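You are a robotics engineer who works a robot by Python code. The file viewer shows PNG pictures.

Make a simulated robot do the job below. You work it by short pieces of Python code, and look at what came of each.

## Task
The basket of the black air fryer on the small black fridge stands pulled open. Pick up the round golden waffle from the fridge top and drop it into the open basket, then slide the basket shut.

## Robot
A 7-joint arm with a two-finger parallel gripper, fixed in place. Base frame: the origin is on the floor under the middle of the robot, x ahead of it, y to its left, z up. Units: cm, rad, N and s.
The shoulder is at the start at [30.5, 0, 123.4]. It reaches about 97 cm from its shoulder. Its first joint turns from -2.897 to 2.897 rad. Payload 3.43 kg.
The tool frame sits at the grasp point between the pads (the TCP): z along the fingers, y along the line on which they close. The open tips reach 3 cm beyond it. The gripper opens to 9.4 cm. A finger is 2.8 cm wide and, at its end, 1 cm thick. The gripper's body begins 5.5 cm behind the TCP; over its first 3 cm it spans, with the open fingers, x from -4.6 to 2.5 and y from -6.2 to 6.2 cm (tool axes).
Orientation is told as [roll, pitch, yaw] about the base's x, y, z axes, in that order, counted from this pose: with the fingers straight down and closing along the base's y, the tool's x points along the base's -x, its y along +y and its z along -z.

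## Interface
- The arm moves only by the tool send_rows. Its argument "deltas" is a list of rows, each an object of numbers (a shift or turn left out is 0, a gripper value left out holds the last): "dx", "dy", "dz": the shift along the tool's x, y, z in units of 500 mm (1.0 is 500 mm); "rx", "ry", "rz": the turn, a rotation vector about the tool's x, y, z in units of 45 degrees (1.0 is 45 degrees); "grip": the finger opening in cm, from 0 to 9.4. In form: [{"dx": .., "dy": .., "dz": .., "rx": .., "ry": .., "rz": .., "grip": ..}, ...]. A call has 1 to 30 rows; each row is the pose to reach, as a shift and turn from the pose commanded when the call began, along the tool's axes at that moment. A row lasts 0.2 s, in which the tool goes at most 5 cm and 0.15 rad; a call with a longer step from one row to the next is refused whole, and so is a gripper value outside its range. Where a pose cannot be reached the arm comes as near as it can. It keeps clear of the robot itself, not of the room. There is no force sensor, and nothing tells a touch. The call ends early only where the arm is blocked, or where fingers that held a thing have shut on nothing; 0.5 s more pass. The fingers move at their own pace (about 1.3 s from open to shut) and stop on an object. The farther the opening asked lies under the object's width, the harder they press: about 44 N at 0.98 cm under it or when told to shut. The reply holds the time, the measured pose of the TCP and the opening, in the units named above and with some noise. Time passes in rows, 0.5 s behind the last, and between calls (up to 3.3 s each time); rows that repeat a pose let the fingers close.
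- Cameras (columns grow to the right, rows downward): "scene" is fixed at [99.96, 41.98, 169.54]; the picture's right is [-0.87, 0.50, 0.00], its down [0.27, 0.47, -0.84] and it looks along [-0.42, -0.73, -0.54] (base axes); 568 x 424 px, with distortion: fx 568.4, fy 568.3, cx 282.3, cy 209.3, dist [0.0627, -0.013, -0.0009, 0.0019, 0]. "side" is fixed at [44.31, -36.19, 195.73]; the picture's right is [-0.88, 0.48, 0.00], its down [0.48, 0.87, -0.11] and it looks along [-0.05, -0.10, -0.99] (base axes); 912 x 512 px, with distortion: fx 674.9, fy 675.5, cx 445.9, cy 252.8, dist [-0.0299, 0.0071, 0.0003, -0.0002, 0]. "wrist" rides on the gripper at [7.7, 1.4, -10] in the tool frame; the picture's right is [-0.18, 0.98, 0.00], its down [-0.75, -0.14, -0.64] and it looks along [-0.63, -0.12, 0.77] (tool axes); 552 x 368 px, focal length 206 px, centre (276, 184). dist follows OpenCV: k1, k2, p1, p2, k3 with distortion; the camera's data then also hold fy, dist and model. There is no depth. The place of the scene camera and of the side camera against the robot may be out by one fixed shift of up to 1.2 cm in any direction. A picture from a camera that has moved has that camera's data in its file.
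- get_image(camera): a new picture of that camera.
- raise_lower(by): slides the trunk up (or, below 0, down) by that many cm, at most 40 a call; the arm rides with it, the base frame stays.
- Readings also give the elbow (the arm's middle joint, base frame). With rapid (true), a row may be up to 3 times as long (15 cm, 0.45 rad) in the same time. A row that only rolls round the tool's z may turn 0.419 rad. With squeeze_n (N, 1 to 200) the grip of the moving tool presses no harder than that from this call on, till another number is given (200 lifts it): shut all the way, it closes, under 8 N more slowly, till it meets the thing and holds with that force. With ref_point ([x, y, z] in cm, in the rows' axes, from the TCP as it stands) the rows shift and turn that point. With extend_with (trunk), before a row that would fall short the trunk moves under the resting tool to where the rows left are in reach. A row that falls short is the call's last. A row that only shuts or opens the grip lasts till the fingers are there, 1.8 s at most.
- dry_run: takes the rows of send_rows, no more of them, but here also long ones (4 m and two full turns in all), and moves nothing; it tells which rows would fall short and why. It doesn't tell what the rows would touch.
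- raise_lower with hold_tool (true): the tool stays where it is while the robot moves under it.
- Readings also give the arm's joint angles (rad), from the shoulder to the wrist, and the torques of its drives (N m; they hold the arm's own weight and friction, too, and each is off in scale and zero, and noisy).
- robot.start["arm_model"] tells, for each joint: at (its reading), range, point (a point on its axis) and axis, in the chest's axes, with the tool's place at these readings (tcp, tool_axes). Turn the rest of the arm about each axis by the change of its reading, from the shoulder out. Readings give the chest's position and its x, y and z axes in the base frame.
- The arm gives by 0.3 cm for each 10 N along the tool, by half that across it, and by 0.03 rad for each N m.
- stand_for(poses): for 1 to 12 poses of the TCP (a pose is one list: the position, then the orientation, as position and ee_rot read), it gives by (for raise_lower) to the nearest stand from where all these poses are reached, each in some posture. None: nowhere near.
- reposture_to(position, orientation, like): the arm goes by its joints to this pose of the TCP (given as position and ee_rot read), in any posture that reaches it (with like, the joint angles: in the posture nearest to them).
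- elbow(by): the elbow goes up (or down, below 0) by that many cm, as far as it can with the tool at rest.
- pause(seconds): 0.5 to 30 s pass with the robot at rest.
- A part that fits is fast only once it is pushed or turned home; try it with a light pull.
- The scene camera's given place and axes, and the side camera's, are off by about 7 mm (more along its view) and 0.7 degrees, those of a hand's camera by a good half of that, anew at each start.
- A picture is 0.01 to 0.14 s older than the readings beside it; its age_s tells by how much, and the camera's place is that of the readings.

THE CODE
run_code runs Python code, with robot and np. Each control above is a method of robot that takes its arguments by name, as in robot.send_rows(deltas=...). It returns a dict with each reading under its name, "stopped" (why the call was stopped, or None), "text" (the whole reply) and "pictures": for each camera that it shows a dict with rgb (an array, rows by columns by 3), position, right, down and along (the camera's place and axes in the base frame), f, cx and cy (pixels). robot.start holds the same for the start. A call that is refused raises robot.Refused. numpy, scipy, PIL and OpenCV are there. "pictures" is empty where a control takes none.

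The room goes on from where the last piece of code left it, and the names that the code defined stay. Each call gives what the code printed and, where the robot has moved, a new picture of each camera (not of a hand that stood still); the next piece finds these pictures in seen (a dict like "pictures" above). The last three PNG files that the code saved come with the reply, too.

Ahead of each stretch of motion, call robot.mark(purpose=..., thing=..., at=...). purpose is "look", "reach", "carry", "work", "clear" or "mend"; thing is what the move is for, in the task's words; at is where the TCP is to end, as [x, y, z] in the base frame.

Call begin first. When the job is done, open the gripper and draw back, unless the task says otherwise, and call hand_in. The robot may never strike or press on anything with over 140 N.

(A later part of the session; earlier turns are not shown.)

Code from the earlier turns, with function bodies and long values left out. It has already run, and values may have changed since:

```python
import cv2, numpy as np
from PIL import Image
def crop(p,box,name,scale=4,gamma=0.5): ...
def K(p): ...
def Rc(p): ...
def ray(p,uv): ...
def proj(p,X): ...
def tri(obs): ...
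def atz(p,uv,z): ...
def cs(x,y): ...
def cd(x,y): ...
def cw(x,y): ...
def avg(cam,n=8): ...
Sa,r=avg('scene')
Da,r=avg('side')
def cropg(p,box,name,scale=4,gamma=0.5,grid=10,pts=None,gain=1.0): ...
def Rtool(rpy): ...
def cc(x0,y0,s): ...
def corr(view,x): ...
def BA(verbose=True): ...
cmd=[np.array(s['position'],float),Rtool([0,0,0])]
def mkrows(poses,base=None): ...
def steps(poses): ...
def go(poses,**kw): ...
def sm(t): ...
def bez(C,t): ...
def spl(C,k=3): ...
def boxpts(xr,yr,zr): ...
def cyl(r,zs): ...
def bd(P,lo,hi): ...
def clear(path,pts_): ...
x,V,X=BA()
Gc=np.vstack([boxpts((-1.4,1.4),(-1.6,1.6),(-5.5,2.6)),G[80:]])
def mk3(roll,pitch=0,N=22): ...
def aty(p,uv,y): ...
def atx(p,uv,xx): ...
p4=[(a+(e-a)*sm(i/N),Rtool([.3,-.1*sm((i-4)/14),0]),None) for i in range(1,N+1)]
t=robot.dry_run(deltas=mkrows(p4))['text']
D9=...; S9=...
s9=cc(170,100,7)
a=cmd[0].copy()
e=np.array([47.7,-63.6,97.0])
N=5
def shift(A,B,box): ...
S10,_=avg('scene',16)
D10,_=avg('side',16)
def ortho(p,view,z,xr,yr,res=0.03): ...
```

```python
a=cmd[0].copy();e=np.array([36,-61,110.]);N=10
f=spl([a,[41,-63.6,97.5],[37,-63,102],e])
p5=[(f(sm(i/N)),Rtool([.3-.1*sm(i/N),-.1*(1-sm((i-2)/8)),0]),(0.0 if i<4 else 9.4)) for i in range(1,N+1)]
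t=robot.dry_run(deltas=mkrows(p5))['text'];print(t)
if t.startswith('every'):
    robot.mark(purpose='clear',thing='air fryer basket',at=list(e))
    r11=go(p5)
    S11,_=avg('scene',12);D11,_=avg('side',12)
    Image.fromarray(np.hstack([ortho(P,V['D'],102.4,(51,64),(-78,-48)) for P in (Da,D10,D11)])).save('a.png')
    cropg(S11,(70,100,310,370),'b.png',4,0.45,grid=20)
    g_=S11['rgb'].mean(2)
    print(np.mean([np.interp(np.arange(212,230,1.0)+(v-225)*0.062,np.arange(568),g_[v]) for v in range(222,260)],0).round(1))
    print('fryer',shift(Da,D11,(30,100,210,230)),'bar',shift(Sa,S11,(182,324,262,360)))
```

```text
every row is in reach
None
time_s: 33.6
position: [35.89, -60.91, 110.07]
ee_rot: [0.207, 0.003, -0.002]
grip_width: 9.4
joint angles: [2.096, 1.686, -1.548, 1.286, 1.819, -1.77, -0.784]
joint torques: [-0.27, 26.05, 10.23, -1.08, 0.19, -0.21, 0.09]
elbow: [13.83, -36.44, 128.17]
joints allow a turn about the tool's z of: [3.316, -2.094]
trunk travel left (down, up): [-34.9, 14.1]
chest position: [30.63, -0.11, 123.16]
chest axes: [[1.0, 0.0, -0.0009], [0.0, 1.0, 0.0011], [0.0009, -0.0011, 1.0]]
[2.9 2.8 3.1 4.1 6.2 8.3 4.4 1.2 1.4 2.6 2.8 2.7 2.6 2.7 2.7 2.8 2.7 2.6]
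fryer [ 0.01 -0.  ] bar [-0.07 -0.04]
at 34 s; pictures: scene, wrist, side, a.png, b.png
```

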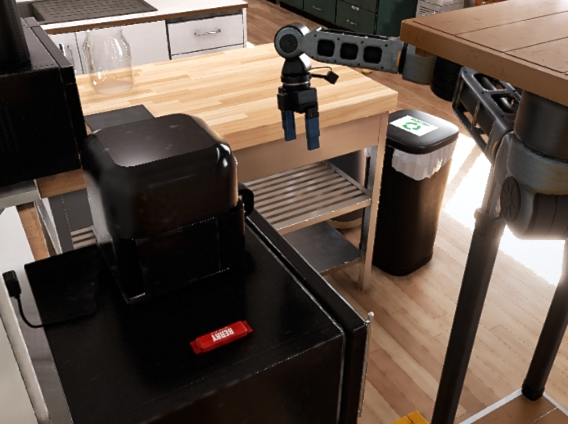

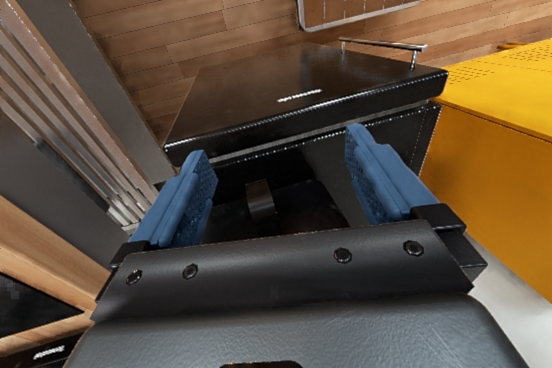

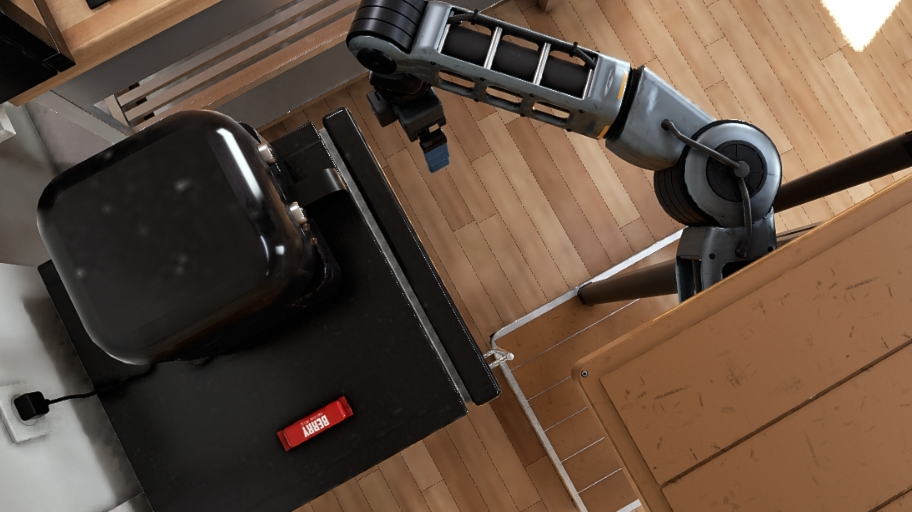

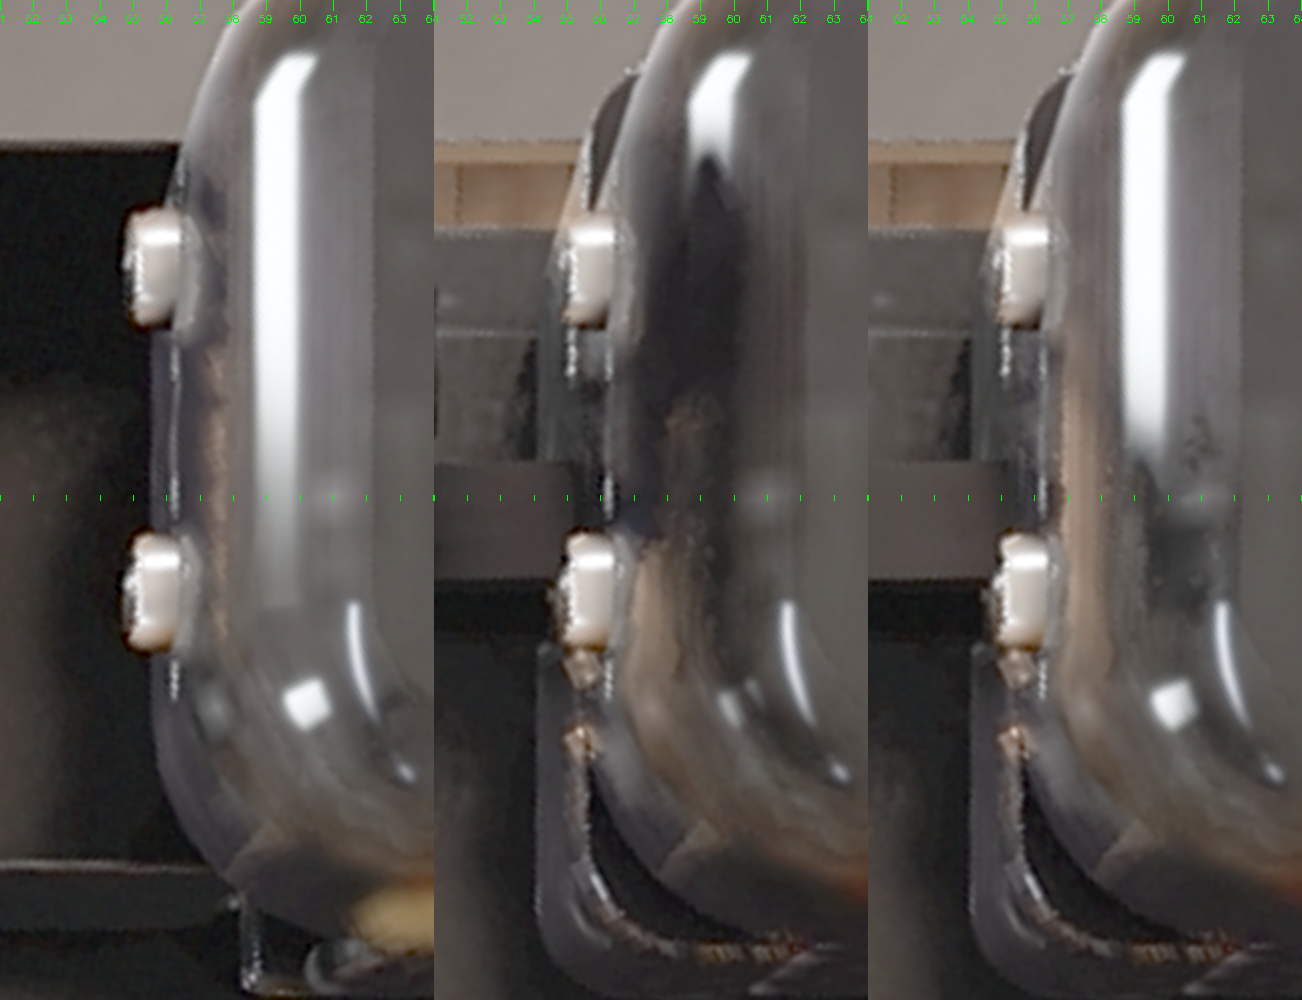

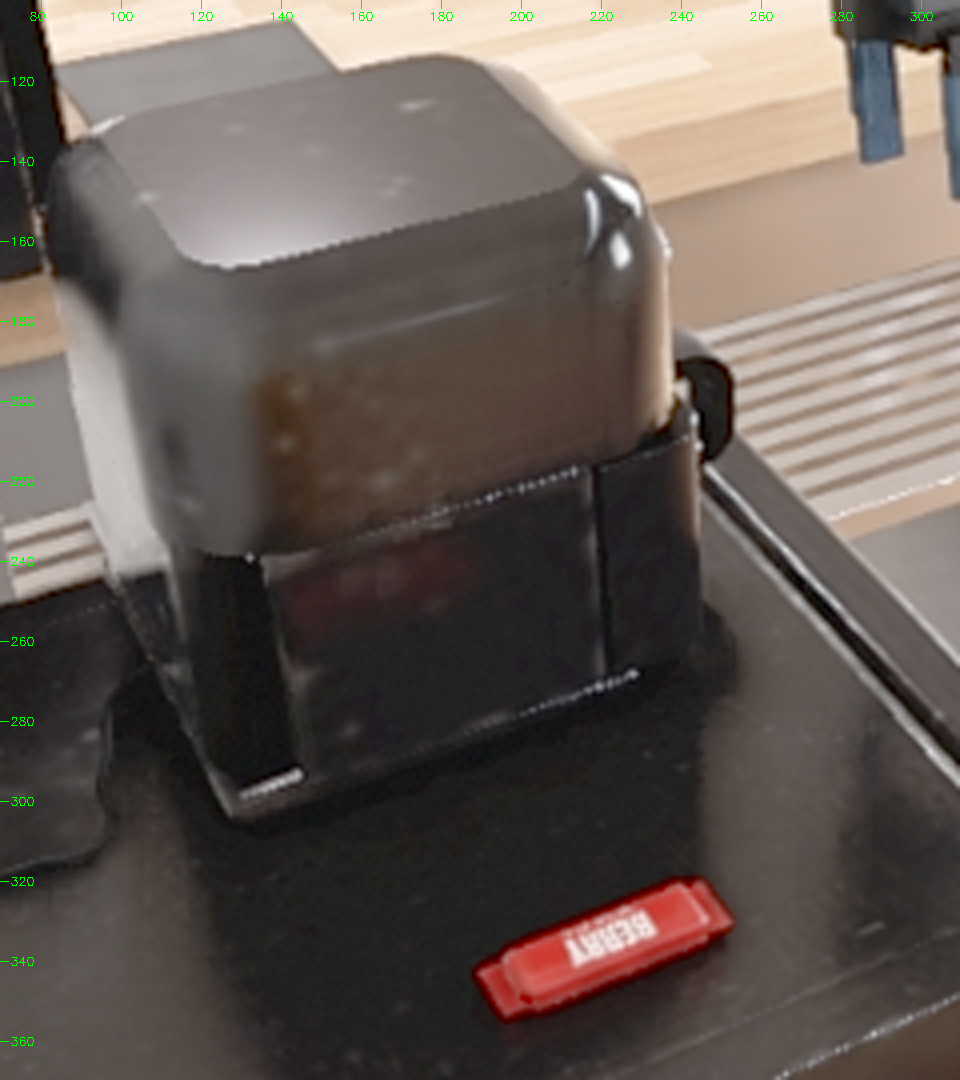

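Request:
hand_in()

```text
Handed in.
```

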